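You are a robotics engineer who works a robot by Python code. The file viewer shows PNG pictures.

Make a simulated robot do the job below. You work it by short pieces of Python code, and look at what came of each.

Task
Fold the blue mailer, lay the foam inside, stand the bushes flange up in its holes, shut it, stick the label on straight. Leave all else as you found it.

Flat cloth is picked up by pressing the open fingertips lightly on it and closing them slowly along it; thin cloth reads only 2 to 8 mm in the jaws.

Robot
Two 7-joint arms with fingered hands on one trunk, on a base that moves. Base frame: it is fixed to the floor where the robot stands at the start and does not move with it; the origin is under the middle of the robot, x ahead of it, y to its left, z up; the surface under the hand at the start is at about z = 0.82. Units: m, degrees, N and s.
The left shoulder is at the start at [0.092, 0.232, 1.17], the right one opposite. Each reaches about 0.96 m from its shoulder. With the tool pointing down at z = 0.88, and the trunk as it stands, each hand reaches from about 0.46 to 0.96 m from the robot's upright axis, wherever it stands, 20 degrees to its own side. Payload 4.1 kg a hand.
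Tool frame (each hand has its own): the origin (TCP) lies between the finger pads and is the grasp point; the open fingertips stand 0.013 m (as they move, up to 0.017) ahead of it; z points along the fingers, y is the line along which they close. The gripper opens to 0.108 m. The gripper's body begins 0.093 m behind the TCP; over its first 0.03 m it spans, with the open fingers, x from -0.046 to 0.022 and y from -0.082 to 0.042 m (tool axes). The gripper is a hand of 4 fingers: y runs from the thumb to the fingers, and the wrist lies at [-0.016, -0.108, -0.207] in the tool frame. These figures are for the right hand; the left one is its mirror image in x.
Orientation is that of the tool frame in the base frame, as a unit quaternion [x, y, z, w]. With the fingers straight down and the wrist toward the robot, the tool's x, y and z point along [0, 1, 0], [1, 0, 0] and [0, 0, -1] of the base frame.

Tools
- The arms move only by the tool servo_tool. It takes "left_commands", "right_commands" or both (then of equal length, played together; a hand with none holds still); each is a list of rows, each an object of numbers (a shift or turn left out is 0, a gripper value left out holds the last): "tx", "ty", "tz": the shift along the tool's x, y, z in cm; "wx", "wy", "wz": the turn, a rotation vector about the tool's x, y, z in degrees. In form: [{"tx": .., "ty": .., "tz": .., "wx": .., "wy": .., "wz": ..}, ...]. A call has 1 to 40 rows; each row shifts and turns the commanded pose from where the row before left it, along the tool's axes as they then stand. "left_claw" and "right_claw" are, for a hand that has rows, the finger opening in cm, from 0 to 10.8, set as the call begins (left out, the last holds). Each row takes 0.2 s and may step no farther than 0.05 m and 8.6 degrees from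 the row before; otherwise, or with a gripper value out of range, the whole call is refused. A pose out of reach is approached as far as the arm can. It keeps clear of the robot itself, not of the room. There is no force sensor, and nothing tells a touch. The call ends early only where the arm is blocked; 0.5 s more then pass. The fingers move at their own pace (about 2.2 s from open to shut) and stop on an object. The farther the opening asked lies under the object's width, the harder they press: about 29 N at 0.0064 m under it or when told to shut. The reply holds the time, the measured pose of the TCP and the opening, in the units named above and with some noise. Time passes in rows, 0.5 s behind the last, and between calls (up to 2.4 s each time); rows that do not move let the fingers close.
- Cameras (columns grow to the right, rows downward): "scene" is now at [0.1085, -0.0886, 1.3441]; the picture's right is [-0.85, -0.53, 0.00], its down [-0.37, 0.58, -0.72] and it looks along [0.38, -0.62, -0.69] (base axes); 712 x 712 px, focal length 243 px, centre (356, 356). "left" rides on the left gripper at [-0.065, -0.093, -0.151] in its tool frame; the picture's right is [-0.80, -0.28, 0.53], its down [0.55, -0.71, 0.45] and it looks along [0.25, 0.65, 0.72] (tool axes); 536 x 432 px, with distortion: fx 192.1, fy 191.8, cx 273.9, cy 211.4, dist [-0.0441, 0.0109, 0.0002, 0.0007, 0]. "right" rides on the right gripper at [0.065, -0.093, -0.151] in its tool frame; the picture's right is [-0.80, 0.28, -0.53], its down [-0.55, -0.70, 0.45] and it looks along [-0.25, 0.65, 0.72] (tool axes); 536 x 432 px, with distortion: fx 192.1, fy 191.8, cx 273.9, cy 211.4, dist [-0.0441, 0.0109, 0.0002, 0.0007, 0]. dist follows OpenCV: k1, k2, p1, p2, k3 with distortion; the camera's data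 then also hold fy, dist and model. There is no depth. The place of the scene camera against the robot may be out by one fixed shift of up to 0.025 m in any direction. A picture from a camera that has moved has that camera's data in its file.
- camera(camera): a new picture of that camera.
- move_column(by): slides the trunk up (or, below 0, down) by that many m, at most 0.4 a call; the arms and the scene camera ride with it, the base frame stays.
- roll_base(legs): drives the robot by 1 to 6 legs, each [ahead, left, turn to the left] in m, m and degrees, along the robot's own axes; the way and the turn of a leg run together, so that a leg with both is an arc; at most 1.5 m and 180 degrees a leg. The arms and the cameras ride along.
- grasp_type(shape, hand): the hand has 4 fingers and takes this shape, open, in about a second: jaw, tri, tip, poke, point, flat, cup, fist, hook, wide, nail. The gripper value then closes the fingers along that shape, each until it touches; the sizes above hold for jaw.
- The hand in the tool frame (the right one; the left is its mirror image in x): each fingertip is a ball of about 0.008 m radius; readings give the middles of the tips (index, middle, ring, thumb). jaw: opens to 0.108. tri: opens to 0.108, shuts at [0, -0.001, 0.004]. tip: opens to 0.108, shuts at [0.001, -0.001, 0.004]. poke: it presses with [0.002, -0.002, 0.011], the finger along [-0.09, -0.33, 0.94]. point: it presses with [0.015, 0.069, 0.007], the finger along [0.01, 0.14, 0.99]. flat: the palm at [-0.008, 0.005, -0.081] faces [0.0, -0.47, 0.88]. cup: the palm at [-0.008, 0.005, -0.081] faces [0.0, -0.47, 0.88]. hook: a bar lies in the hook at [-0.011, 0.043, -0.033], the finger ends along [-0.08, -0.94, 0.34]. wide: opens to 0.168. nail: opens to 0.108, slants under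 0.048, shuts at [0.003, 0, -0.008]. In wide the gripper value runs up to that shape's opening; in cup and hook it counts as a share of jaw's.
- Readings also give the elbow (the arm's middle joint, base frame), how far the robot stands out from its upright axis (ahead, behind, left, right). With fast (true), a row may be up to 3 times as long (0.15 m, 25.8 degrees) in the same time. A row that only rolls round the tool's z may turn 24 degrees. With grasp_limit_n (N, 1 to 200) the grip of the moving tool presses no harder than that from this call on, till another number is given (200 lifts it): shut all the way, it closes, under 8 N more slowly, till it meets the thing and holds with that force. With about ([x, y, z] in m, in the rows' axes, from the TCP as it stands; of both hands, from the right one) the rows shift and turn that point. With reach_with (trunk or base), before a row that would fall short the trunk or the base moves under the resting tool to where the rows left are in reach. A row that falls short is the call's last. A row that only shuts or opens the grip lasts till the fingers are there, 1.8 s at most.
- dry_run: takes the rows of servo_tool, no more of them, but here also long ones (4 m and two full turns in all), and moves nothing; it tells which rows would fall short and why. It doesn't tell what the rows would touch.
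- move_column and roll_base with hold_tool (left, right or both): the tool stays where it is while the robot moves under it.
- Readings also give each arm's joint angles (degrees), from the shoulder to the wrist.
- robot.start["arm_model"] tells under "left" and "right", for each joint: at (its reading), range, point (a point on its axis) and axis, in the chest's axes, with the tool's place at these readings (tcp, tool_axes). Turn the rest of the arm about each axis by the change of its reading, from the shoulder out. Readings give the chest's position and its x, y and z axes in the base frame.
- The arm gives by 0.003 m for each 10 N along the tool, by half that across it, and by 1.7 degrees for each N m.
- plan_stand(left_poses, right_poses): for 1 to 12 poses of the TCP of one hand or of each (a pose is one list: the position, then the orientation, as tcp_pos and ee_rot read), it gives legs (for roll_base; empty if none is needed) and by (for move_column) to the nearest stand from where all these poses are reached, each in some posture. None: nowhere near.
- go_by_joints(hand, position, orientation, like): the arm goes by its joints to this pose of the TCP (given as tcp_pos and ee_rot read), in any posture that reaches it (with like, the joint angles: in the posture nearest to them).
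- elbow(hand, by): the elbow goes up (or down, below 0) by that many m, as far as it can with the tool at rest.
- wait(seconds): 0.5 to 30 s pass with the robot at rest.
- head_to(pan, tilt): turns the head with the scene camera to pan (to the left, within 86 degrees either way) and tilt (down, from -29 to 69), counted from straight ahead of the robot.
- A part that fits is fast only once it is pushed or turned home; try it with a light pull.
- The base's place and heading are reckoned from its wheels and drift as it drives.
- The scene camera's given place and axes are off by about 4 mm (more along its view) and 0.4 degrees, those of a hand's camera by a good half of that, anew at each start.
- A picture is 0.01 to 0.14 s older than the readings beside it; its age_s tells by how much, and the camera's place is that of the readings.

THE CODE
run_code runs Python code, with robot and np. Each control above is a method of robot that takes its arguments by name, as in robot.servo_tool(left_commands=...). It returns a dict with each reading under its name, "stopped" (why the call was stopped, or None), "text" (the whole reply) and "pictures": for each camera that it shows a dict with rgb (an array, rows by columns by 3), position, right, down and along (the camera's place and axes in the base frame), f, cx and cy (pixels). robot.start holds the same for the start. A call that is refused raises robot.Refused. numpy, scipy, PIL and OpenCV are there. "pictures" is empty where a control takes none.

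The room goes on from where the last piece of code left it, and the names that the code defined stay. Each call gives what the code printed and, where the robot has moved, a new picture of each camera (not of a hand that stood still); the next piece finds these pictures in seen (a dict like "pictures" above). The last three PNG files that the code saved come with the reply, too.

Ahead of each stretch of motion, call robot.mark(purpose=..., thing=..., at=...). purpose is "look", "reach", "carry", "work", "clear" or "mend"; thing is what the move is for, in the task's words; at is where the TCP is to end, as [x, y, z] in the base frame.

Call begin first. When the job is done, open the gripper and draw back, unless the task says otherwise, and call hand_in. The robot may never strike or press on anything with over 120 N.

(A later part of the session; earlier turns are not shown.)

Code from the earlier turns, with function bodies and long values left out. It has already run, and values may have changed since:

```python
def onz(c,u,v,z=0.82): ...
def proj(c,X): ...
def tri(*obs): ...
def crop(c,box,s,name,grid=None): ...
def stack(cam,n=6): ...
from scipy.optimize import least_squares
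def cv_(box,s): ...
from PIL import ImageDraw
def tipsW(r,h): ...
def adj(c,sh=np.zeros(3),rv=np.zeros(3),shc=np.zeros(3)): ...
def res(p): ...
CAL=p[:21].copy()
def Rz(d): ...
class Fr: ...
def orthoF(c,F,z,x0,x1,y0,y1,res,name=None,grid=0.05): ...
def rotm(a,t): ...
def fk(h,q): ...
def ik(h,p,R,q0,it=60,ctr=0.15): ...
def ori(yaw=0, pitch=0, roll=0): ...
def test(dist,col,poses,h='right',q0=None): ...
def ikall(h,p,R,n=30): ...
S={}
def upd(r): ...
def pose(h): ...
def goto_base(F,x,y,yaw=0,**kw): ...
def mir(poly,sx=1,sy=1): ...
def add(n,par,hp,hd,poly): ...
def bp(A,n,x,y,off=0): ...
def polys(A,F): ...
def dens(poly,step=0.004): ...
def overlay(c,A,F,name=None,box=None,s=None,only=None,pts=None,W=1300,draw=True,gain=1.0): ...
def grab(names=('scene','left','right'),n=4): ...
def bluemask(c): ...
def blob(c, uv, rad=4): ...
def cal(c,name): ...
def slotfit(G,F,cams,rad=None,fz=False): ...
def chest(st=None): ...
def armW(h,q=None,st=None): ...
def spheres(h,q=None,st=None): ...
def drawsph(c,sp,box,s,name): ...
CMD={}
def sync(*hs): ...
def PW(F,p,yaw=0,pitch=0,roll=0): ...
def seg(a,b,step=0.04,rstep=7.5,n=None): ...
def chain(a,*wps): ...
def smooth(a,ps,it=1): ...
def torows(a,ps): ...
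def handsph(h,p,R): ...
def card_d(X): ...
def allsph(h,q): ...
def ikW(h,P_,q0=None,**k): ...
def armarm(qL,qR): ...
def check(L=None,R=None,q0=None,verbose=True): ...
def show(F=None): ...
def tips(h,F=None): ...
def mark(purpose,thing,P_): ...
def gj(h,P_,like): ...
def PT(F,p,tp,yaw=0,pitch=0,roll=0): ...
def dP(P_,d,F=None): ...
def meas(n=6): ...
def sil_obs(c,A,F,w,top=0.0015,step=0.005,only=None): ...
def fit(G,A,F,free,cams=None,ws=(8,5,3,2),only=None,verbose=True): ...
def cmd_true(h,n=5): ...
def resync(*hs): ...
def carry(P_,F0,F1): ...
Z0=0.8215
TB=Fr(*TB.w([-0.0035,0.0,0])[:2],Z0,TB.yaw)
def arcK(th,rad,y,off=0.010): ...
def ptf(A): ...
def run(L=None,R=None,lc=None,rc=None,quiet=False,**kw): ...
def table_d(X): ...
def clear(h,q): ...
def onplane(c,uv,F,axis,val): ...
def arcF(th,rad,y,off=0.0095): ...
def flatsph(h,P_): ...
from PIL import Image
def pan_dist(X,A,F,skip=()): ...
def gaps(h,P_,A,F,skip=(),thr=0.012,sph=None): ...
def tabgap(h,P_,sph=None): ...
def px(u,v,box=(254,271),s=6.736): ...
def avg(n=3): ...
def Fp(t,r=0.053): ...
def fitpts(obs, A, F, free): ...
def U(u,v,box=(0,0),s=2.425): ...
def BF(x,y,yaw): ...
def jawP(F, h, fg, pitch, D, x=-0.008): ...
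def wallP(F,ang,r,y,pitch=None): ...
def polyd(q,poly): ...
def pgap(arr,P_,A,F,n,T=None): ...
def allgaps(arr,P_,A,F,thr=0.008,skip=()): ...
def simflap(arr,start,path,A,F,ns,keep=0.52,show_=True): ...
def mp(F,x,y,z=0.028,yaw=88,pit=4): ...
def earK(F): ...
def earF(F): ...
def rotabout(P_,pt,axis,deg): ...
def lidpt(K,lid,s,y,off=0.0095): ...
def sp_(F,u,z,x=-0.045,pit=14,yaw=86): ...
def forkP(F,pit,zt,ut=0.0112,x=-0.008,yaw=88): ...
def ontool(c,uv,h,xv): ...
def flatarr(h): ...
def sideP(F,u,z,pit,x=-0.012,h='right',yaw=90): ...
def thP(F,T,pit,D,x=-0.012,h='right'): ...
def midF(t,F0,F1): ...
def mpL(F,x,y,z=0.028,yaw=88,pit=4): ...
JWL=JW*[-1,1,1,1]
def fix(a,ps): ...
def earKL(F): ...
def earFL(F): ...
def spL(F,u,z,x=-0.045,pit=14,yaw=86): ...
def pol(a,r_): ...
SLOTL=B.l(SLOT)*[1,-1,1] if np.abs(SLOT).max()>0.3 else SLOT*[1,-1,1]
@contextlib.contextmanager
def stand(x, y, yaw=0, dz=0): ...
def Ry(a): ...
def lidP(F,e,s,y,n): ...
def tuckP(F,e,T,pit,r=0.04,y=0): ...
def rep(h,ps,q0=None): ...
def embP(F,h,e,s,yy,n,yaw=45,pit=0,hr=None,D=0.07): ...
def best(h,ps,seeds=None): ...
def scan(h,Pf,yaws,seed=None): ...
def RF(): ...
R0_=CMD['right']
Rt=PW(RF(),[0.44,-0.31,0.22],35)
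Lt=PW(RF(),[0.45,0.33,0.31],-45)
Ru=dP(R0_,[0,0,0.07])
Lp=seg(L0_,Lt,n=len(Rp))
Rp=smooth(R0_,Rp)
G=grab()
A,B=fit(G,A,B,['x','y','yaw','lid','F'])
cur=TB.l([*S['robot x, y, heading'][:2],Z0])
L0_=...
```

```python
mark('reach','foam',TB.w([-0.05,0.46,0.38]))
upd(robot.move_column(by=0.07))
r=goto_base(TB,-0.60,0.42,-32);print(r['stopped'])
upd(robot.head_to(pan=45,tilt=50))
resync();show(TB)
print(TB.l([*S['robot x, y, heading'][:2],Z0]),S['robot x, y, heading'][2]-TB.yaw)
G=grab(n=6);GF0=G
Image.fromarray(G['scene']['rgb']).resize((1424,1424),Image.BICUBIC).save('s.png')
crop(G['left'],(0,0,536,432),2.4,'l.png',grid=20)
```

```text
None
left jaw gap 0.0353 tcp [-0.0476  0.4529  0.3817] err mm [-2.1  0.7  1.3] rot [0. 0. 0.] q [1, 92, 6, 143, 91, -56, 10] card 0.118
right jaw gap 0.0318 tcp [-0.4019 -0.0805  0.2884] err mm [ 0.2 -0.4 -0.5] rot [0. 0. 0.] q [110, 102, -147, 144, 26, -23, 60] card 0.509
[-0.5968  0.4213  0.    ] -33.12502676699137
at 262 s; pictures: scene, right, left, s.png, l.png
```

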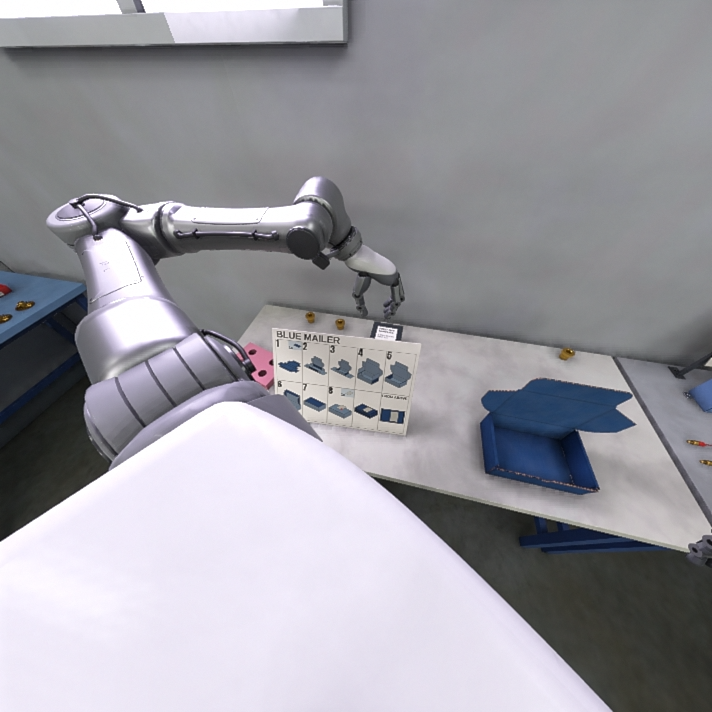

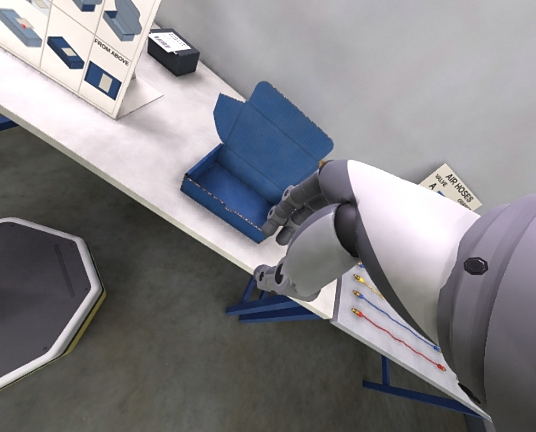

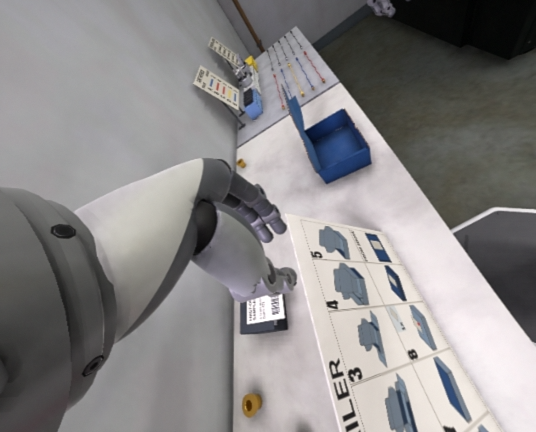

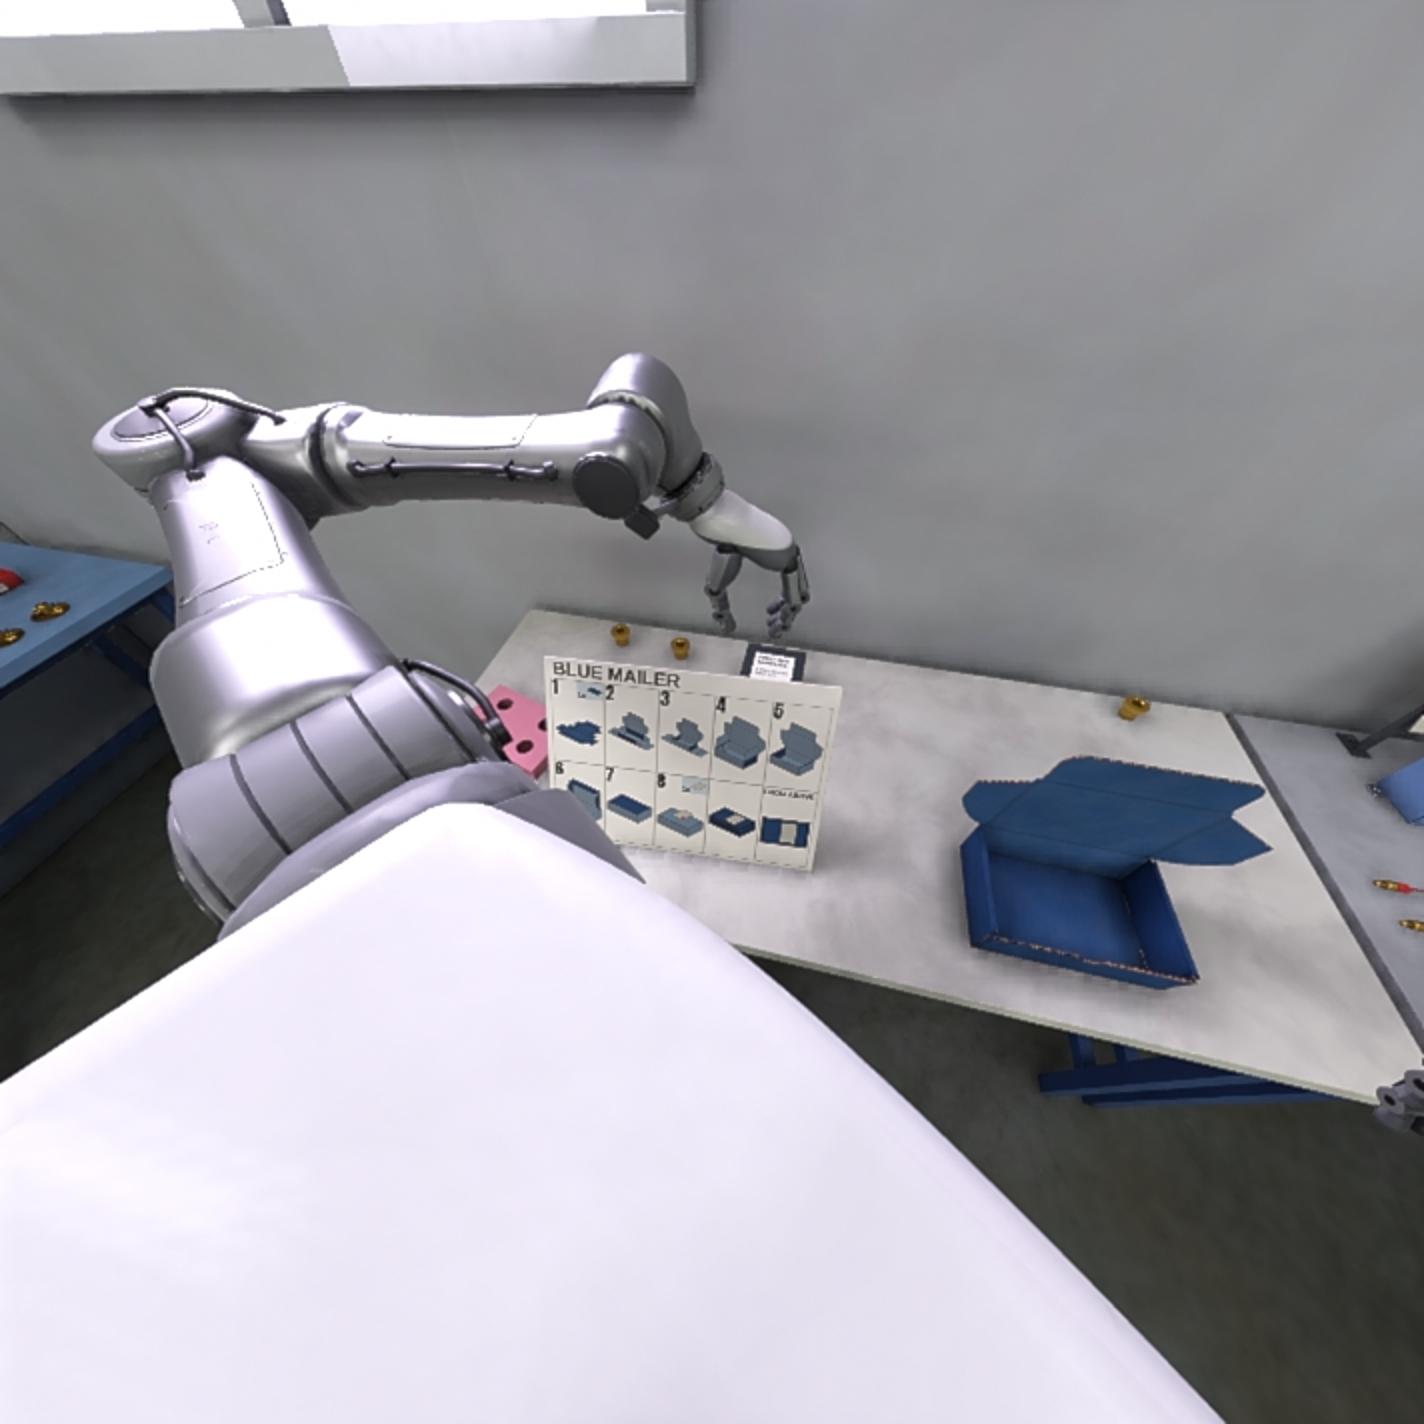

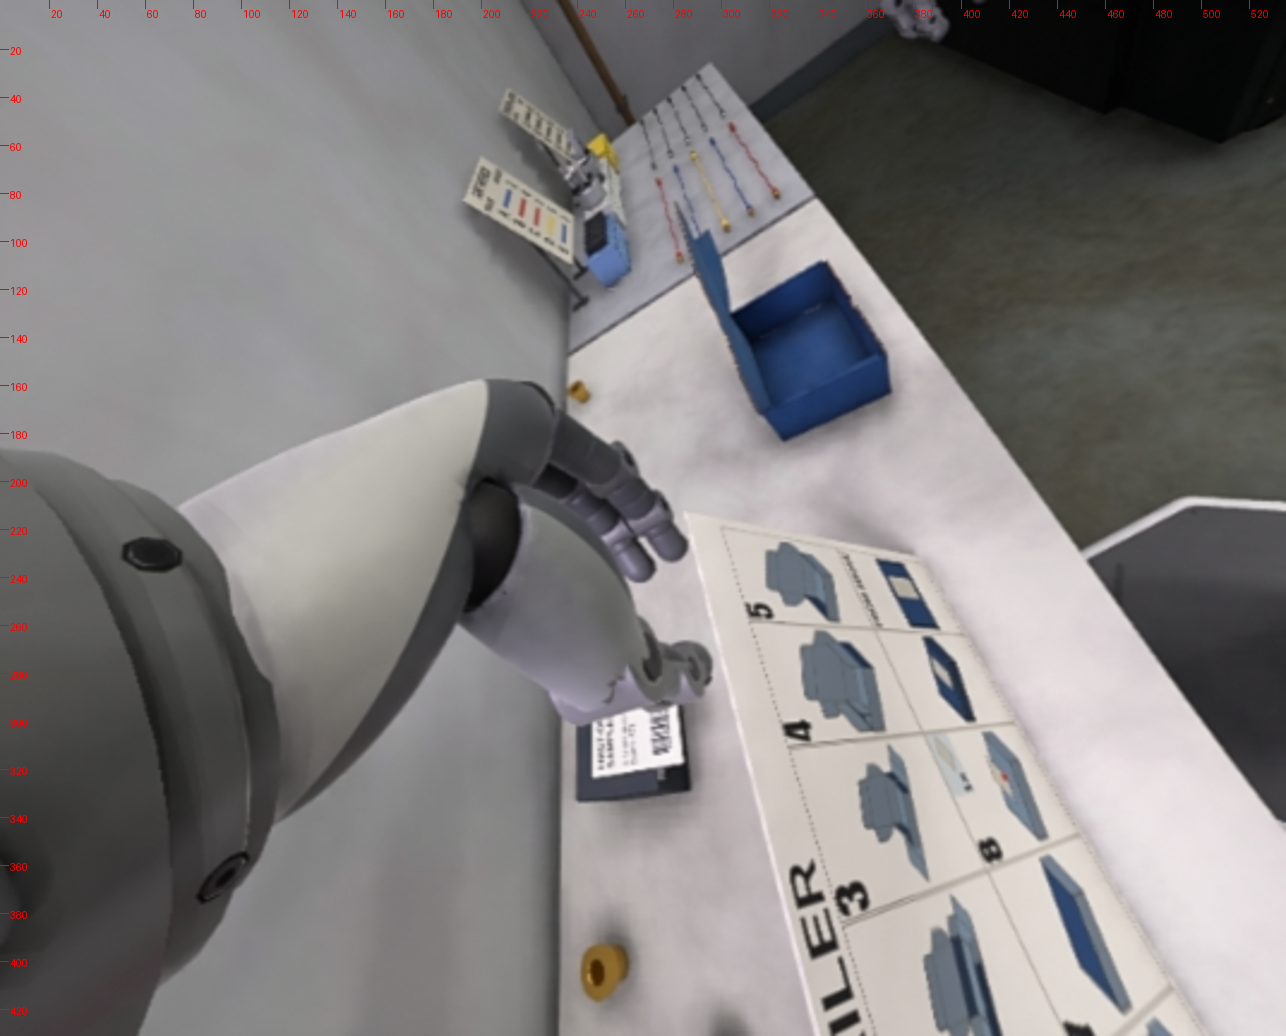

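```python
print(CAL.round(4))
Bold=B
for k in('scene','right','left'): 
    fit(G,A,B,['x','y','yaw'],cams=[k],ws=(10,7,5,3,2))
A,B=fit(G,A,B,['x','y','yaw'],ws=(10,7,5,3,2))
tabl=TB.w(np.vstack([[[-0.287,y,0] for y in np.arange(-0.445,1.03,0.05)],[[0.343,y,0] for y in np.arange(-0.445,1.03,0.05)],[[x,1.03,0] for x in np.arange(-0.287,0.343,0.05)],[[x,-0.445,0] for x in np.arange(-0.287,0.343,0.05)]]))
items=TB.w(np.array([[0.265,0.638,0.038],[0.147,0.701,0.038],[0.276,0.775,0.038],[0.29,-0.26,0.038],[0.030,0.919,0.035],[-0.025,0.935,0.035],[-0.053,0.837,0.035],[0.002,0.821,0.035],[-0.155,0.312,0],[-0.187,0.73,0],[-0.01,0.325,0.261],[0.232,0.470,0.073],[0.2305,0.395,0.073]]))
overlay(G['scene'],A,B,'s.png',box=(220,280,712,560),pts=np.vstack([tabl,items]),W=1600)
pp=np.vstack([tabl,items]);pp=pp[(pp-G['left']['position'])@G['left']['along']>0.1]
overlay(G['left'],A,B,'l.png',box=(190,40,536,432),pts=pp)
```

```text
[-0.0132  0.0007  0.0139 -0.0004  0.0017  0.0019  0.004   0.0032 -0.0081  0.0002 -0.0003 -0.0016  0.0006 -0.0003 -0.0005  0.0001 -0.0002  0.0007  0.0003
  0.0005  0.0007]
{'scene': (370, 0.46)} pose [-0.1429 -0.0273  0.    ] -0.76 z 0.8215 {'K': 87.0, 'lid': 6.0, 'dR': 23.5, 'eKR': 90.0, 'eKL': 90.0, 'T': 0.0, 'dL': 1.4, 'F': 84.0, 'eFL': 90.0, 'eFR': 90.0, 'oR': 89.0, 'rollR': 180.0, 'oL': 90.0, 'sL': 41.4, 'iL': 0.0, 'rollL': 180.0}
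{'right': (303, 0.51)} pose [-0.1467 -0.0304  0.    ] -1.11 z 0.8215 {'K': 87.0, 'lid': 6.0, 'dR': 23.5, 'eKR': 90.0, 'eKL': 90.0, 'T': 0.0, 'dL': 1.4, 'F': 84.0, 'eFL': 90.0, 'eFR': 90.0, 'oR': 89.0, 'rollR': 180.0, 'oL': 90.0, 'sL': 41.4, 'iL': 0.0, 'rollL': 180.0}
{'left': (394, 0.42)} pose [-0.1455 -0.0345  0.    ] -0.13 z 0.8215 {'K': 87.0, 'lid': 6.0, 'dR': 23.5, 'eKR': 90.0, 'eKL': 90.0, 'T': 0.0, 'dL': 1.4, 'F': 84.0, 'eFL': 90.0, 'eFR': 90.0, 'oR': 89.0, 'rollR': 180.0, 'oL': 90.0, 'sL': 41.4, 'iL': 0.0, 'rollL': 180.0}
{'scene': (374, 0.82), 'left': (392, 0.54), 'right': (302, 0.68)} pose [-0.1449 -0.0297  0.    ] -0.19 z 0.8215 {'K': 87.0, 'lid': 6.0, 'dR': 23.5, 'eKR': 90.0, 'eKL': 90.0, 'T': 0.0, 'dL': 1.4, 'F': 84.0, 'eFL': 90.0, 'eFR': 90.0, 'oR': 89.0, 'rollR': 180.0, 'oL': 90.0, 'sL': 41.4, 'iL': 0.0, 'rollL': 180.0}
at 262 s; pictures: s.png, l.png
```

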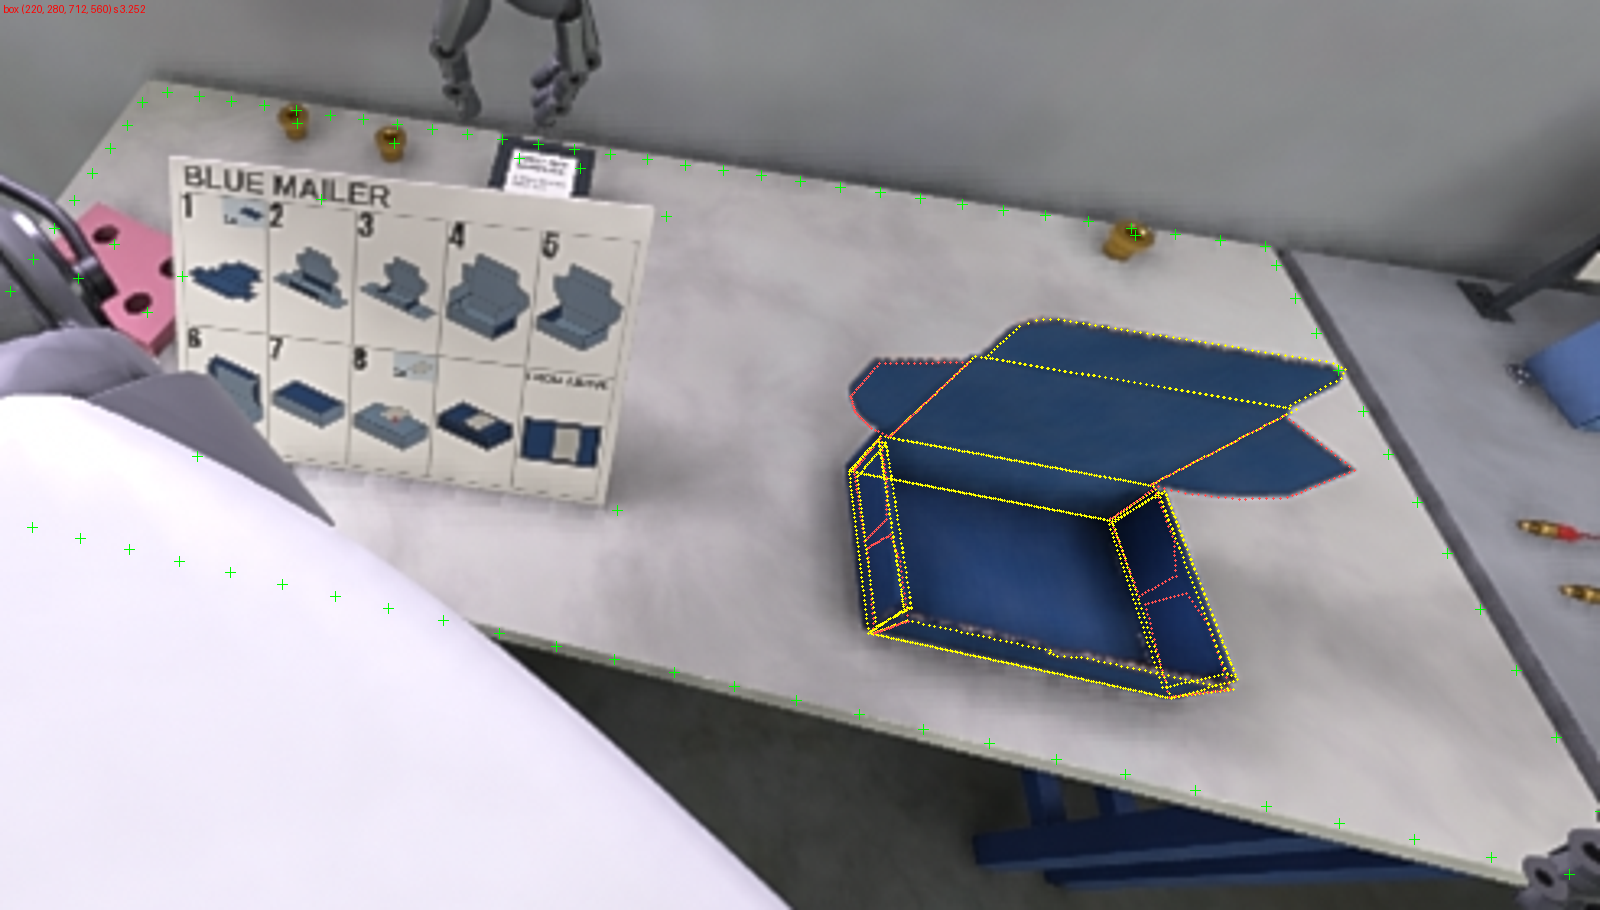

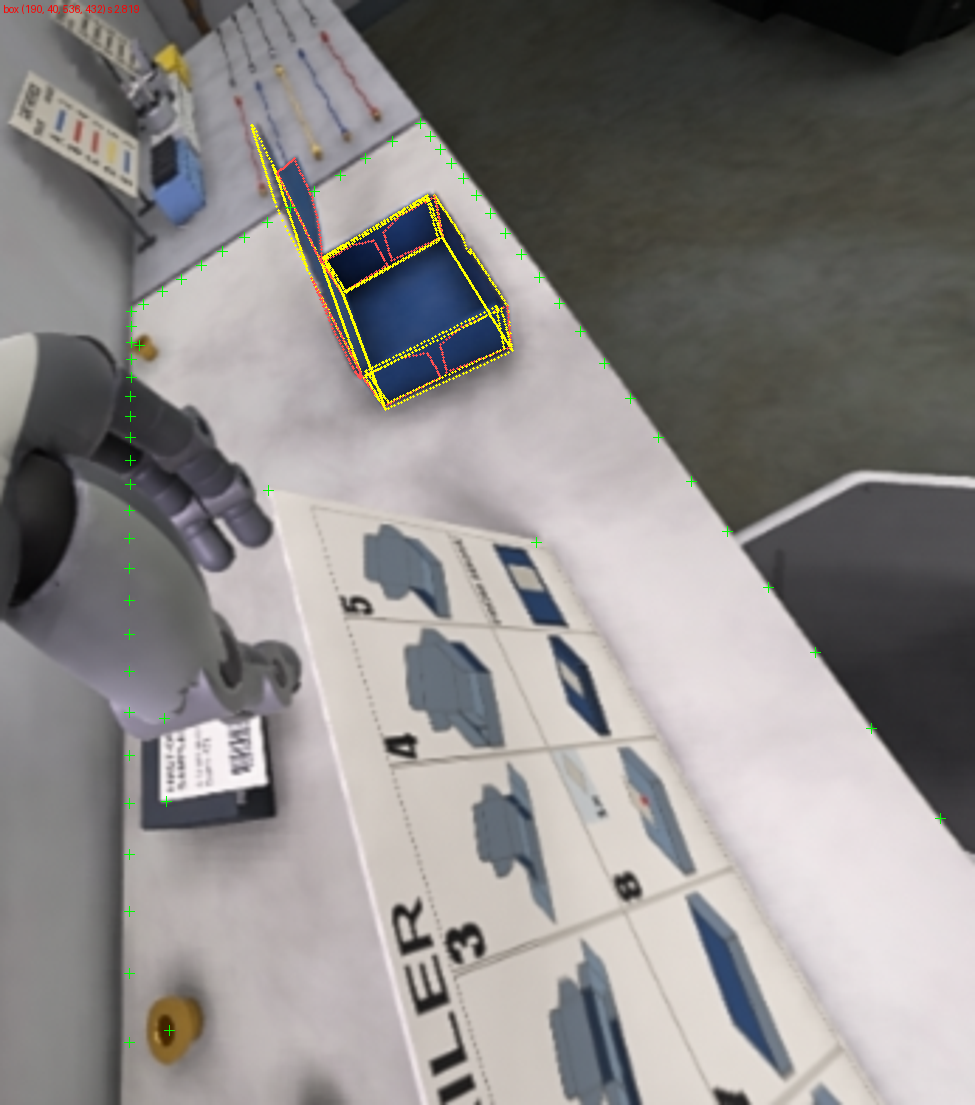

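```python
mark('reach','foam',TB.w([-0.012,0.89,0.25]))
upd(robot.grasp_type(shape='tip',hand='left'));resync('left')
print(np.array(S['left_fingertips']),S['left_finger_gap'])
L0_=CMD['left']
Lp=chain(L0_,(PW(TB,[-0.025,0.80,0.35],-77),0.047),(PW(TB,[-0.015,0.87,0.32],-77),0.045),(PW(TB,[-0.012,0.89,0.25],-77),0.04))
Lp=smooth(L0_,Lp)
check(L=Lp)
print(robot.dry_run(left_commands=torows(L0_,Lp))['text'][:600])
```

```text
[[-0.0008  0.0601  0.0035]
 [ 0.0099 -0.0043 -0.0468]
 [ 0.027  -0.0078 -0.0541]
 [ 0.0072 -0.0614  0.002 ]] 0.1035
left n 12 err 0.000 margin 3 card 0.088 wall 0.323 table 0.298 q [-36.  60.  52.  95. 104. -92. -66.]
arm-arm 0.578 at 0
every row is in reach
left fingertips at the last pose, as now bent (base frame): [[0.649, 0.201, 1.066], [0.662, 0.264, 1.118], [0.679, 0.268, 1.124], [0.661, 0.321, 1.068]]
at 263 s; pictures: scene, left
```

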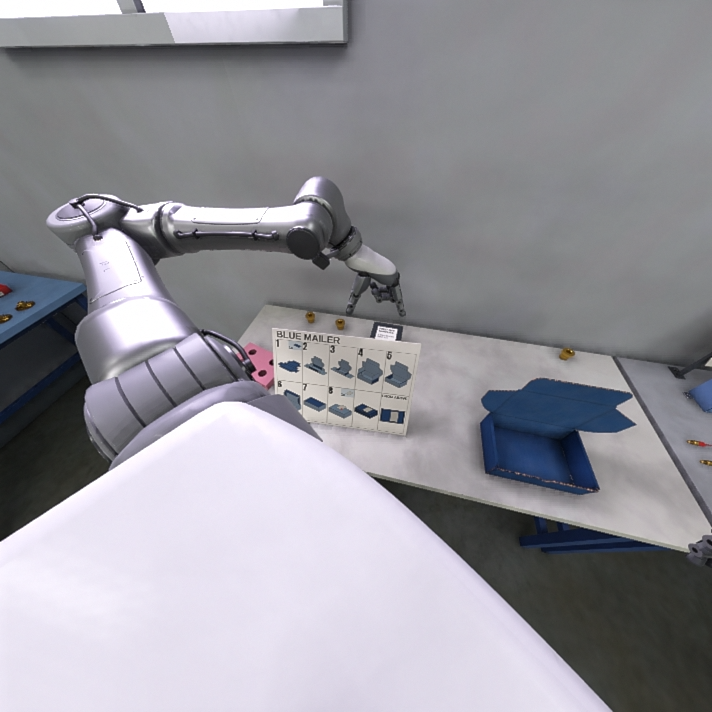

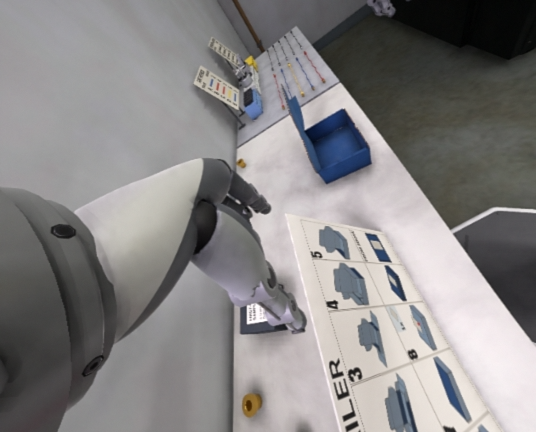

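```python
run(L=Lp,quiet=True);show(TB);print(TB.l(S['left_elbow']))
G=grab(n=5);GF1=G
crop(G['left'],(130,150,450,432),4,'l.png',grid=20)
```

```text
left tip gap 0.1036 tcp [-0.0142  0.8914  0.2482] err mm [-2.2  1.4 -1.8] rot [-0.6 -0.1  0.2] q [-34, 58, 54, 96, 103, -95, -66] card 0.105
right jaw gap 0.0318 tcp [-0.4011 -0.0808  0.2906] err mm [ 1.  -0.7  1.7] rot [ 0.1 -0.1  0. ] q [110, 102, -147, 144, 27, -23, 60] card 0.506
[-0.3579  0.9414  0.4019]
at 266 s; pictures: scene, left, l.png
```

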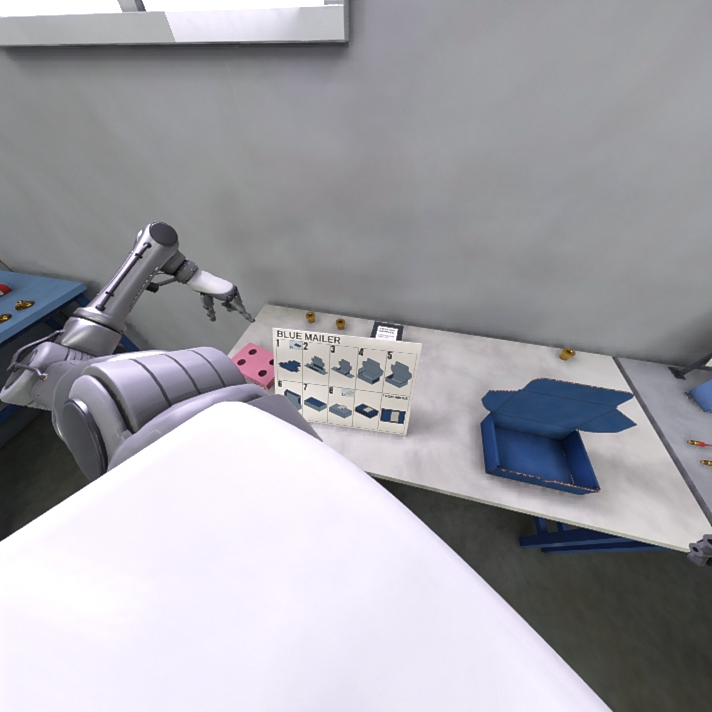

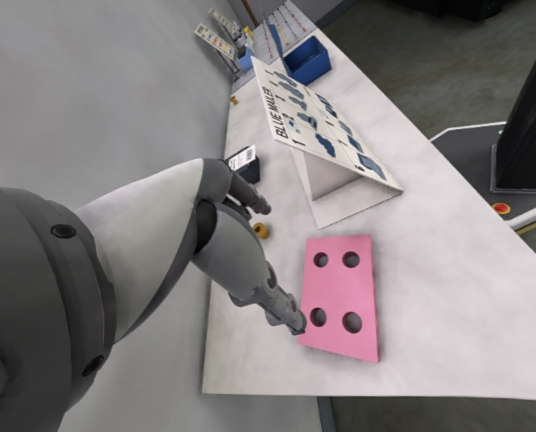

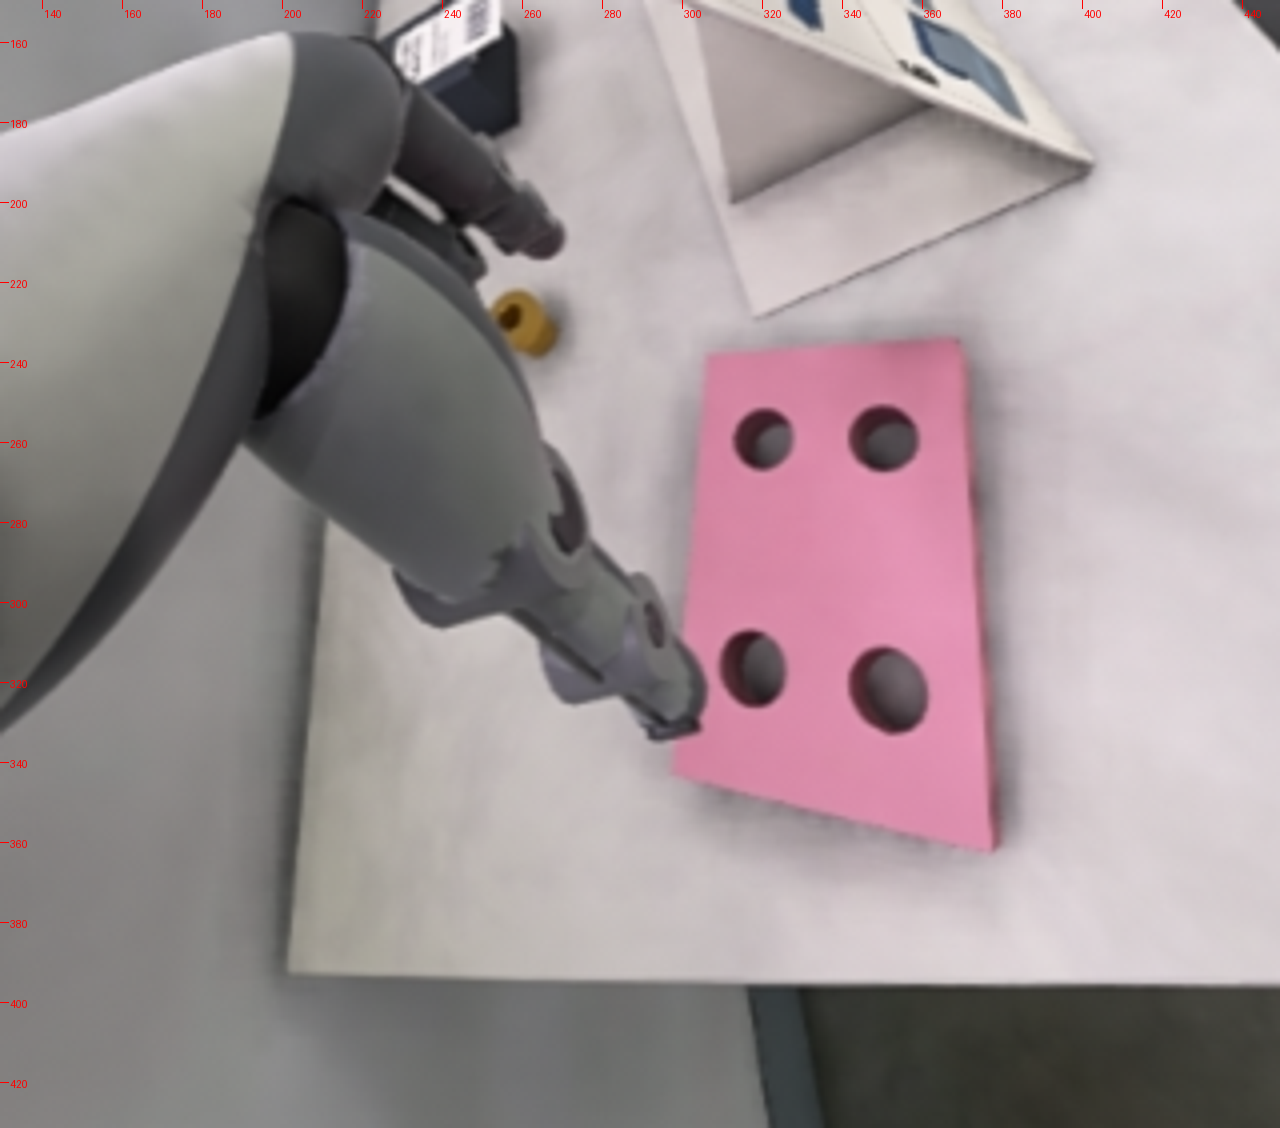

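```python
from scipy import ndimage as ndi
def pinkness(rgb):
    f=rgb.astype(float);return f[...,0]-f[...,1]
def foam_model(v,n=24):
    x,y,yaw,h,Wd,Ln,a,b,r=v
    F=Fr(*TB.w([x,y,0])[:2],Z0,TB.yaw+yaw);t=np.linspace(0,2*np.pi,n,endpoint=False)
    P_=[];N_=[];K_=[]
    for k,(sx,sy) in enumerate([(1,1),(1,-1),(-1,1),(-1,-1)]):
        for c_,s_ in zip(np.cos(t),np.sin(t)): P_.append([sx*a+r*c_,sy*b+r*s_,h]);N_.append([-c_,-s_,0]);K_.append(k)
    for u in np.linspace(-0.9,0.9,14):
        for s_ in(1,-1):
            P_.append([s_*Wd/2,u*Ln/2,h]);N_.append([s_,0,0]);K_.append(4+(s_<0));P_.append([u*Wd/2,s_*Ln/2,h]);N_.append([0,s_,0]);K_.append(6+(s_<0))
    return F,F.w(np.array(P_)),np.array(N_)@F.R.T,np.array(K_)
def edge_obs(c,X,N,w,img,minstep=25):
    uv=proj(c,X);uv2=proj(c,X+N*0.001);tn=proj(c,X+np.cross(N,[0,0,1])*0.001)-uv;tn/=np.linalg.norm(tn,axis=1)[:,None]
    nr=np.c_[tn[:,1],-tn[:,0]];nr*=np.sign(((uv2-uv)*nr).sum(1))[:,None]
    ts=np.arange(-w-2,w+2.01,0.25);out=[]
    for i in range(len(X)):
        pts=uv[i]+ts[:,None]*nr[i]
        if pts.min()<1 or pts[:,0].max()>img.shape[1]-2 or pts[:,1].max()>img.shape[0]-2: continue
        pr=ndi.map_coordinates(img,[pts[:,1],pts[:,0]],order=3,prefilter=False)
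        g=pr[:-8]-pr[8:];j=int(g.argmax())
        if g[j]>minstep and 2<j<len(g)-3:
            wv=np.clip(g-0.7*g[j],0,None);wv[np.abs(np.arange(len(g))-j)>8]=0;out.append((i,uv[i]+nr[i]*(ts[4:-4]@wv/wv.sum()),nr[i]))
    return out
def foam_fit(cs,v,free,ws=(8,4,2,2)):
    v=np.array(v,float);imgs=[c['rgb'][...,0].astype(float)*1.0-0.5*c['rgb'][...,1] for c in cs]
    for w in ws:
        F,X,N,K_=foam_model(v);obs=[edge_obs(c,X,N,w,im,18) for c,im in zip(cs,imgs)]
        def rs(d):
            vv=v.copy();vv[free]+=d;X=foam_model(vv)[1];o=[]
            for c,ob in zip(cs,obs):
                if not ob: continue
                i=[a[0] for a in ob];o.append(((proj(c,X[i])-np.array([a[1] for a in ob]))*np.array([a[2] for a in ob])).sum(1))
            return np.concatenate(o)
        s=least_squares(rs,np.zeros(len(free)),loss='cauchy',f_scale=max(0.5,w/3),x_scale=[1 if f==2 else 0.01 for f in free]);v[free]+=s.x
    print('foam',v.round(4),'n',[len(o) for o in obs],'med',np.median(np.abs(s.fun)).round(2));return v
c=G['left']
print([TB.l(onz(c,*U(u,v,(130,150),4),Z0+0.035)).round(4) for u,v in[(763,439),(884,438),(753,668),(889,690),(707,354),(960,339),(673,773),(995,850)]])
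FV=foam_fit([c],[-0.012,0.885,-16,0.035,0.125,0.205,0.0285,0.051,0.015],[0,1,2,4,5,6,7,8])
def foam_show(c,v,name,box,s=4,extra=None):
    F,X,N,K_=foam_model(v);Xb=X[K_<4]-[0,0,v[3]]
    im=Image.fromarray(c['rgb']).crop(box).resize((int((box[2]-box[0])*s),int((box[3]-box[1])*s)),Image.BICUBIC);d=ImageDraw.Draw(im)
    for XX,col in((X,(0,255,0)),(Xb,(0,200,255)))+(((extra,(255,255,0)),) if extra is not None else ()):
        for u,w in (proj(c,XX)+.5-box[:2])*s: d.ellipse([u-1.5,w-1.5,u+1.5,w+1.5],fill=col)
    im.save(name)
foam_show(c,FV,'l.png',(280,220,400,375),7)
foam_show(G['scene'],FV,'s.png',(215,330,295,400),12)
```

```text
[array([0.0063, 0.8319, 0.035 ]), array([-0.0492,  0.8482,  0.035 ]), array([0.0351, 0.9303, 0.035 ]), array([-0.0199,  0.9468,  0.035 ]), array([0.0255, 0.7771, 0.035 ]), array([-0.0959,  0.8141,  0.035 ]), array([0.0811, 0.9653, 0.035 ]), array([-0.0407,  1.0006,  0.035 ])]
foam [ -0.0069   0.8893 -16.6212   0.035    0.1273   0.1966   0.0286   0.0512   0.0152] n [150] med 0.09
at 266 s; pictures: l.png, s.png
```

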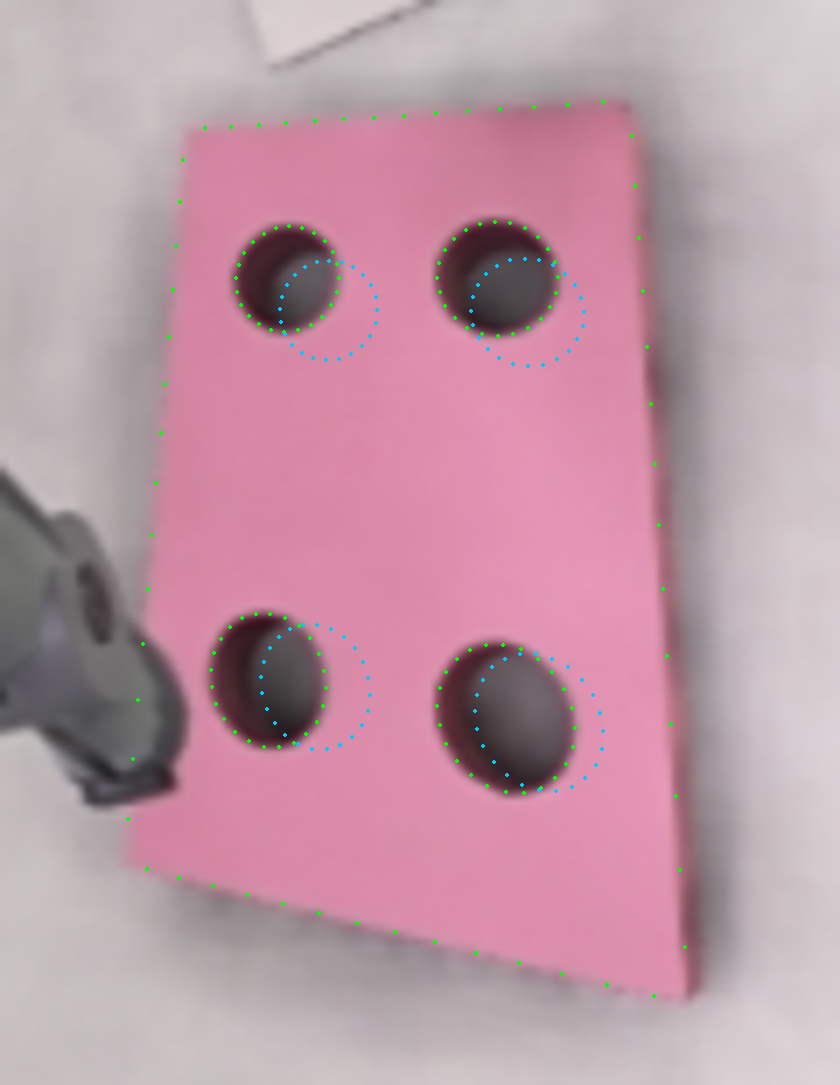

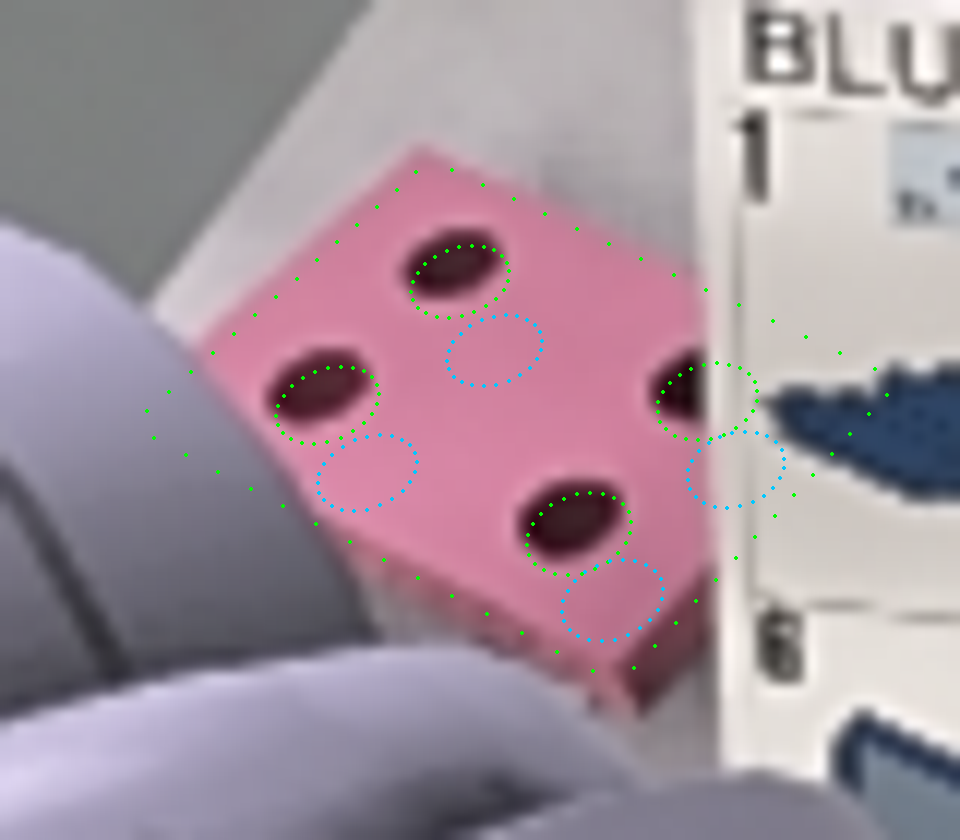

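```python
FF=foam_model(FV)[0]
TPM=np.array([0.003,-0.0007,0.003])
def foamP(F,z,d=(0,0)): return PT(F,[d[0],d[1],z],TPM,-60.8+3.8)
Lp=chain(CMD['left'],(foamP(FF,0.09),0.045),(foamP(FF,0.055),0.02))
check(L=Lp)
mark('reach','foam',foamP(FF,0.021))
run(L=Lp,lc=9.9,quiet=True);show(TB);print(tips('left',FF),np.array(S['left_fingertips']))
G=grab(n=5);GF2=G
FV2=foam_fit([G['left']],FV,[0,1,2,3])
FV3=foam_fit([GF1['left'],G['left']],FV,[0,1,2,3,4,5,6,7,8])
foam_show(G['left'],FV2,'l.png',(170,120,420,432),3.5,extra=tipsW(S,'left'))
```

```text
left n 6 err 0.000 margin 24 card 0.088 wall 0.318 table 0.104 q [-26.  50.  35.  81.  92. -81. -80.]
arm-arm 0.836 at 5
left tip gap 0.1012 tcp [-0.0093  0.8863  0.0567] err mm [ 0.3 -1.5 -1.3] rot [-0.5  0.1 -0. ] q [-25, 48, 37, 81, 90, -83, -80] card 0.118
right jaw gap 0.0318 tcp [-0.4015 -0.0813  0.2904] err mm [ 0.6 -1.2  1.5] rot [ 0.1 -0.1  0. ] q [110, 102, -147, 144, 27, -23, 60] card 0.507
[[ 0.0296 -0.0512  0.0535]
 [ 0.0033  0.0048  0.1074]
 [ 0.0162  0.0175  0.1163]
 [-0.0258  0.0485  0.0536]] [[ 0.0001  0.0569  0.0037]
 [ 0.0086 -0.004  -0.0507]
 [ 0.0264 -0.0075 -0.0596]
 [ 0.0079 -0.0569  0.0027]]
foam [ -0.0051   0.8885 -16.4725   0.031    0.1273   0.1966   0.0286   0.0512   0.0152] n [99] med 0.13
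foam [ -0.0053   0.8883 -16.494    0.0308   0.1271   0.1975   0.0288   0.0515   0.0153] n [150, 101] med 0.23
at 268 s; pictures: scene, left, l.png
```

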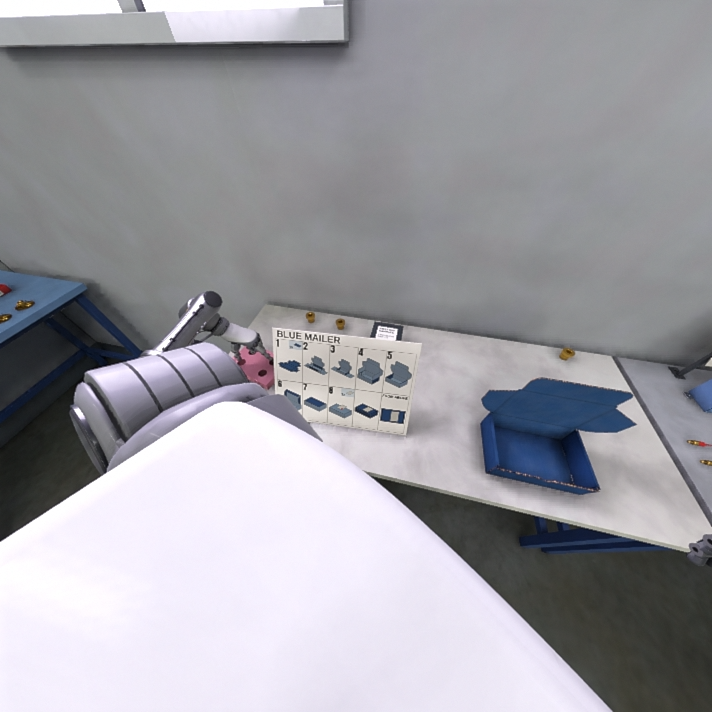

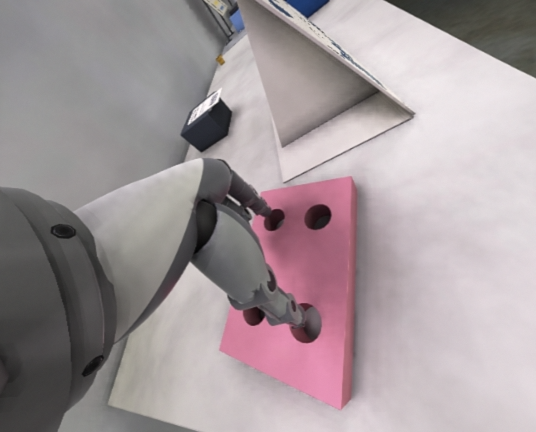

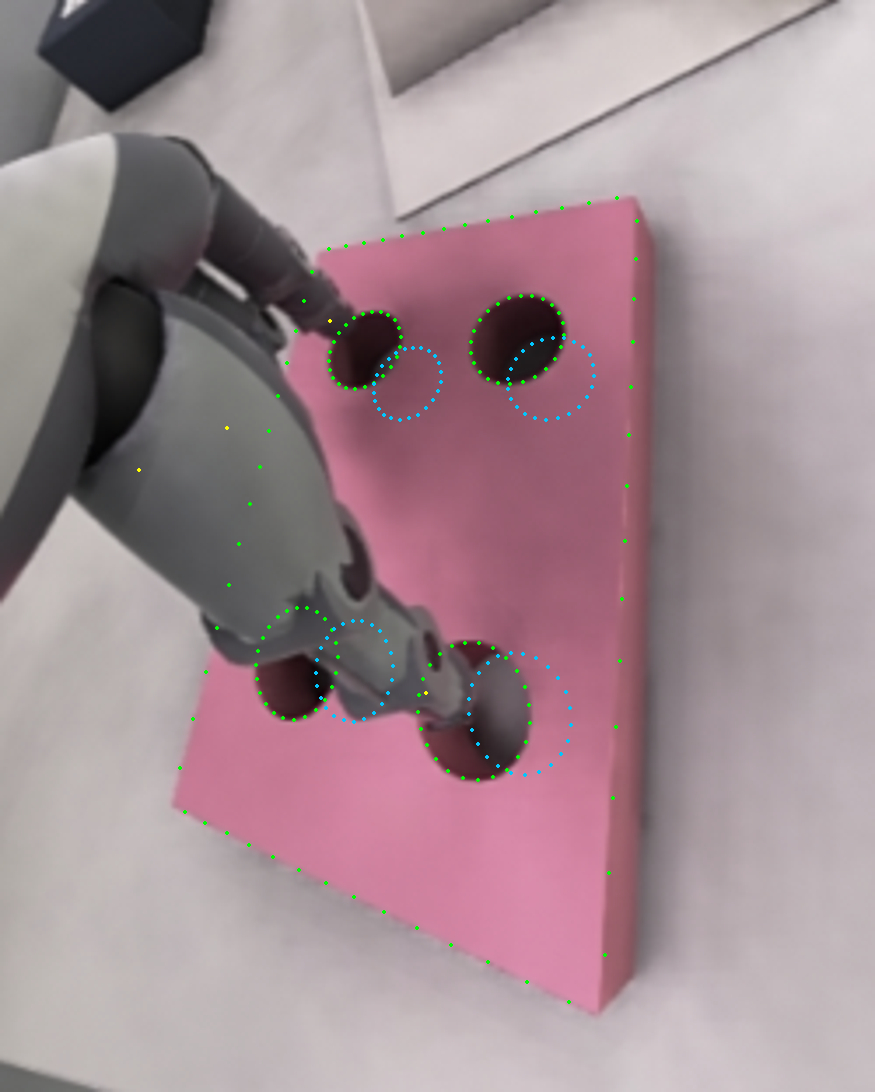

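```python
FV=FV3;FF=foam_model(FV)[0]
TPM=np.array([0.004,0.0,0.003])
err=pose('left')[0]-CMD['left'][0]
Pg=foamP(FF,0.0185);Pg=(Pg[0]-err*0.6,Pg[1])
Lp=[dP(Pg,[0,0,0.022],FF),dP(Pg,[0,0,0.009],FF),Pg]
mark('reach','foam',Pg)
run(L=Lp,quiet=True);print(tips('left',FF)[[0,3]],(pose('left')[0]-Pg[0]).round(4))
r=run(L=[Pg],lc=0,grasp_limit_n=12,quiet=True);print(tips('left',FF)[[0,3]],S['left_finger_gap'],S['time'])
G=grab(['left'],n=3);FV2=foam_fit([G['left']],FV,[0,1,2,3])
foam_show(G['left'],FV2,'l.png',(170,120,420,432),3.5,extra=tipsW(S,'left'))
```

```text
[[ 0.0271 -0.0494  0.0174]
 [-0.0279  0.0505  0.0175]] [-0.0001 -0.0002 -0.0017]
[[ 0.0237 -0.0439  0.0155]
 [-0.025   0.0398  0.0172]] 0.0859 270.5
foam [ -0.0063   0.8852 -15.8065   0.0316   0.1271   0.1975   0.0288   0.0515   0.0153] n [78] med 0.13
at 271 s; pictures: scene, left, l.png
```

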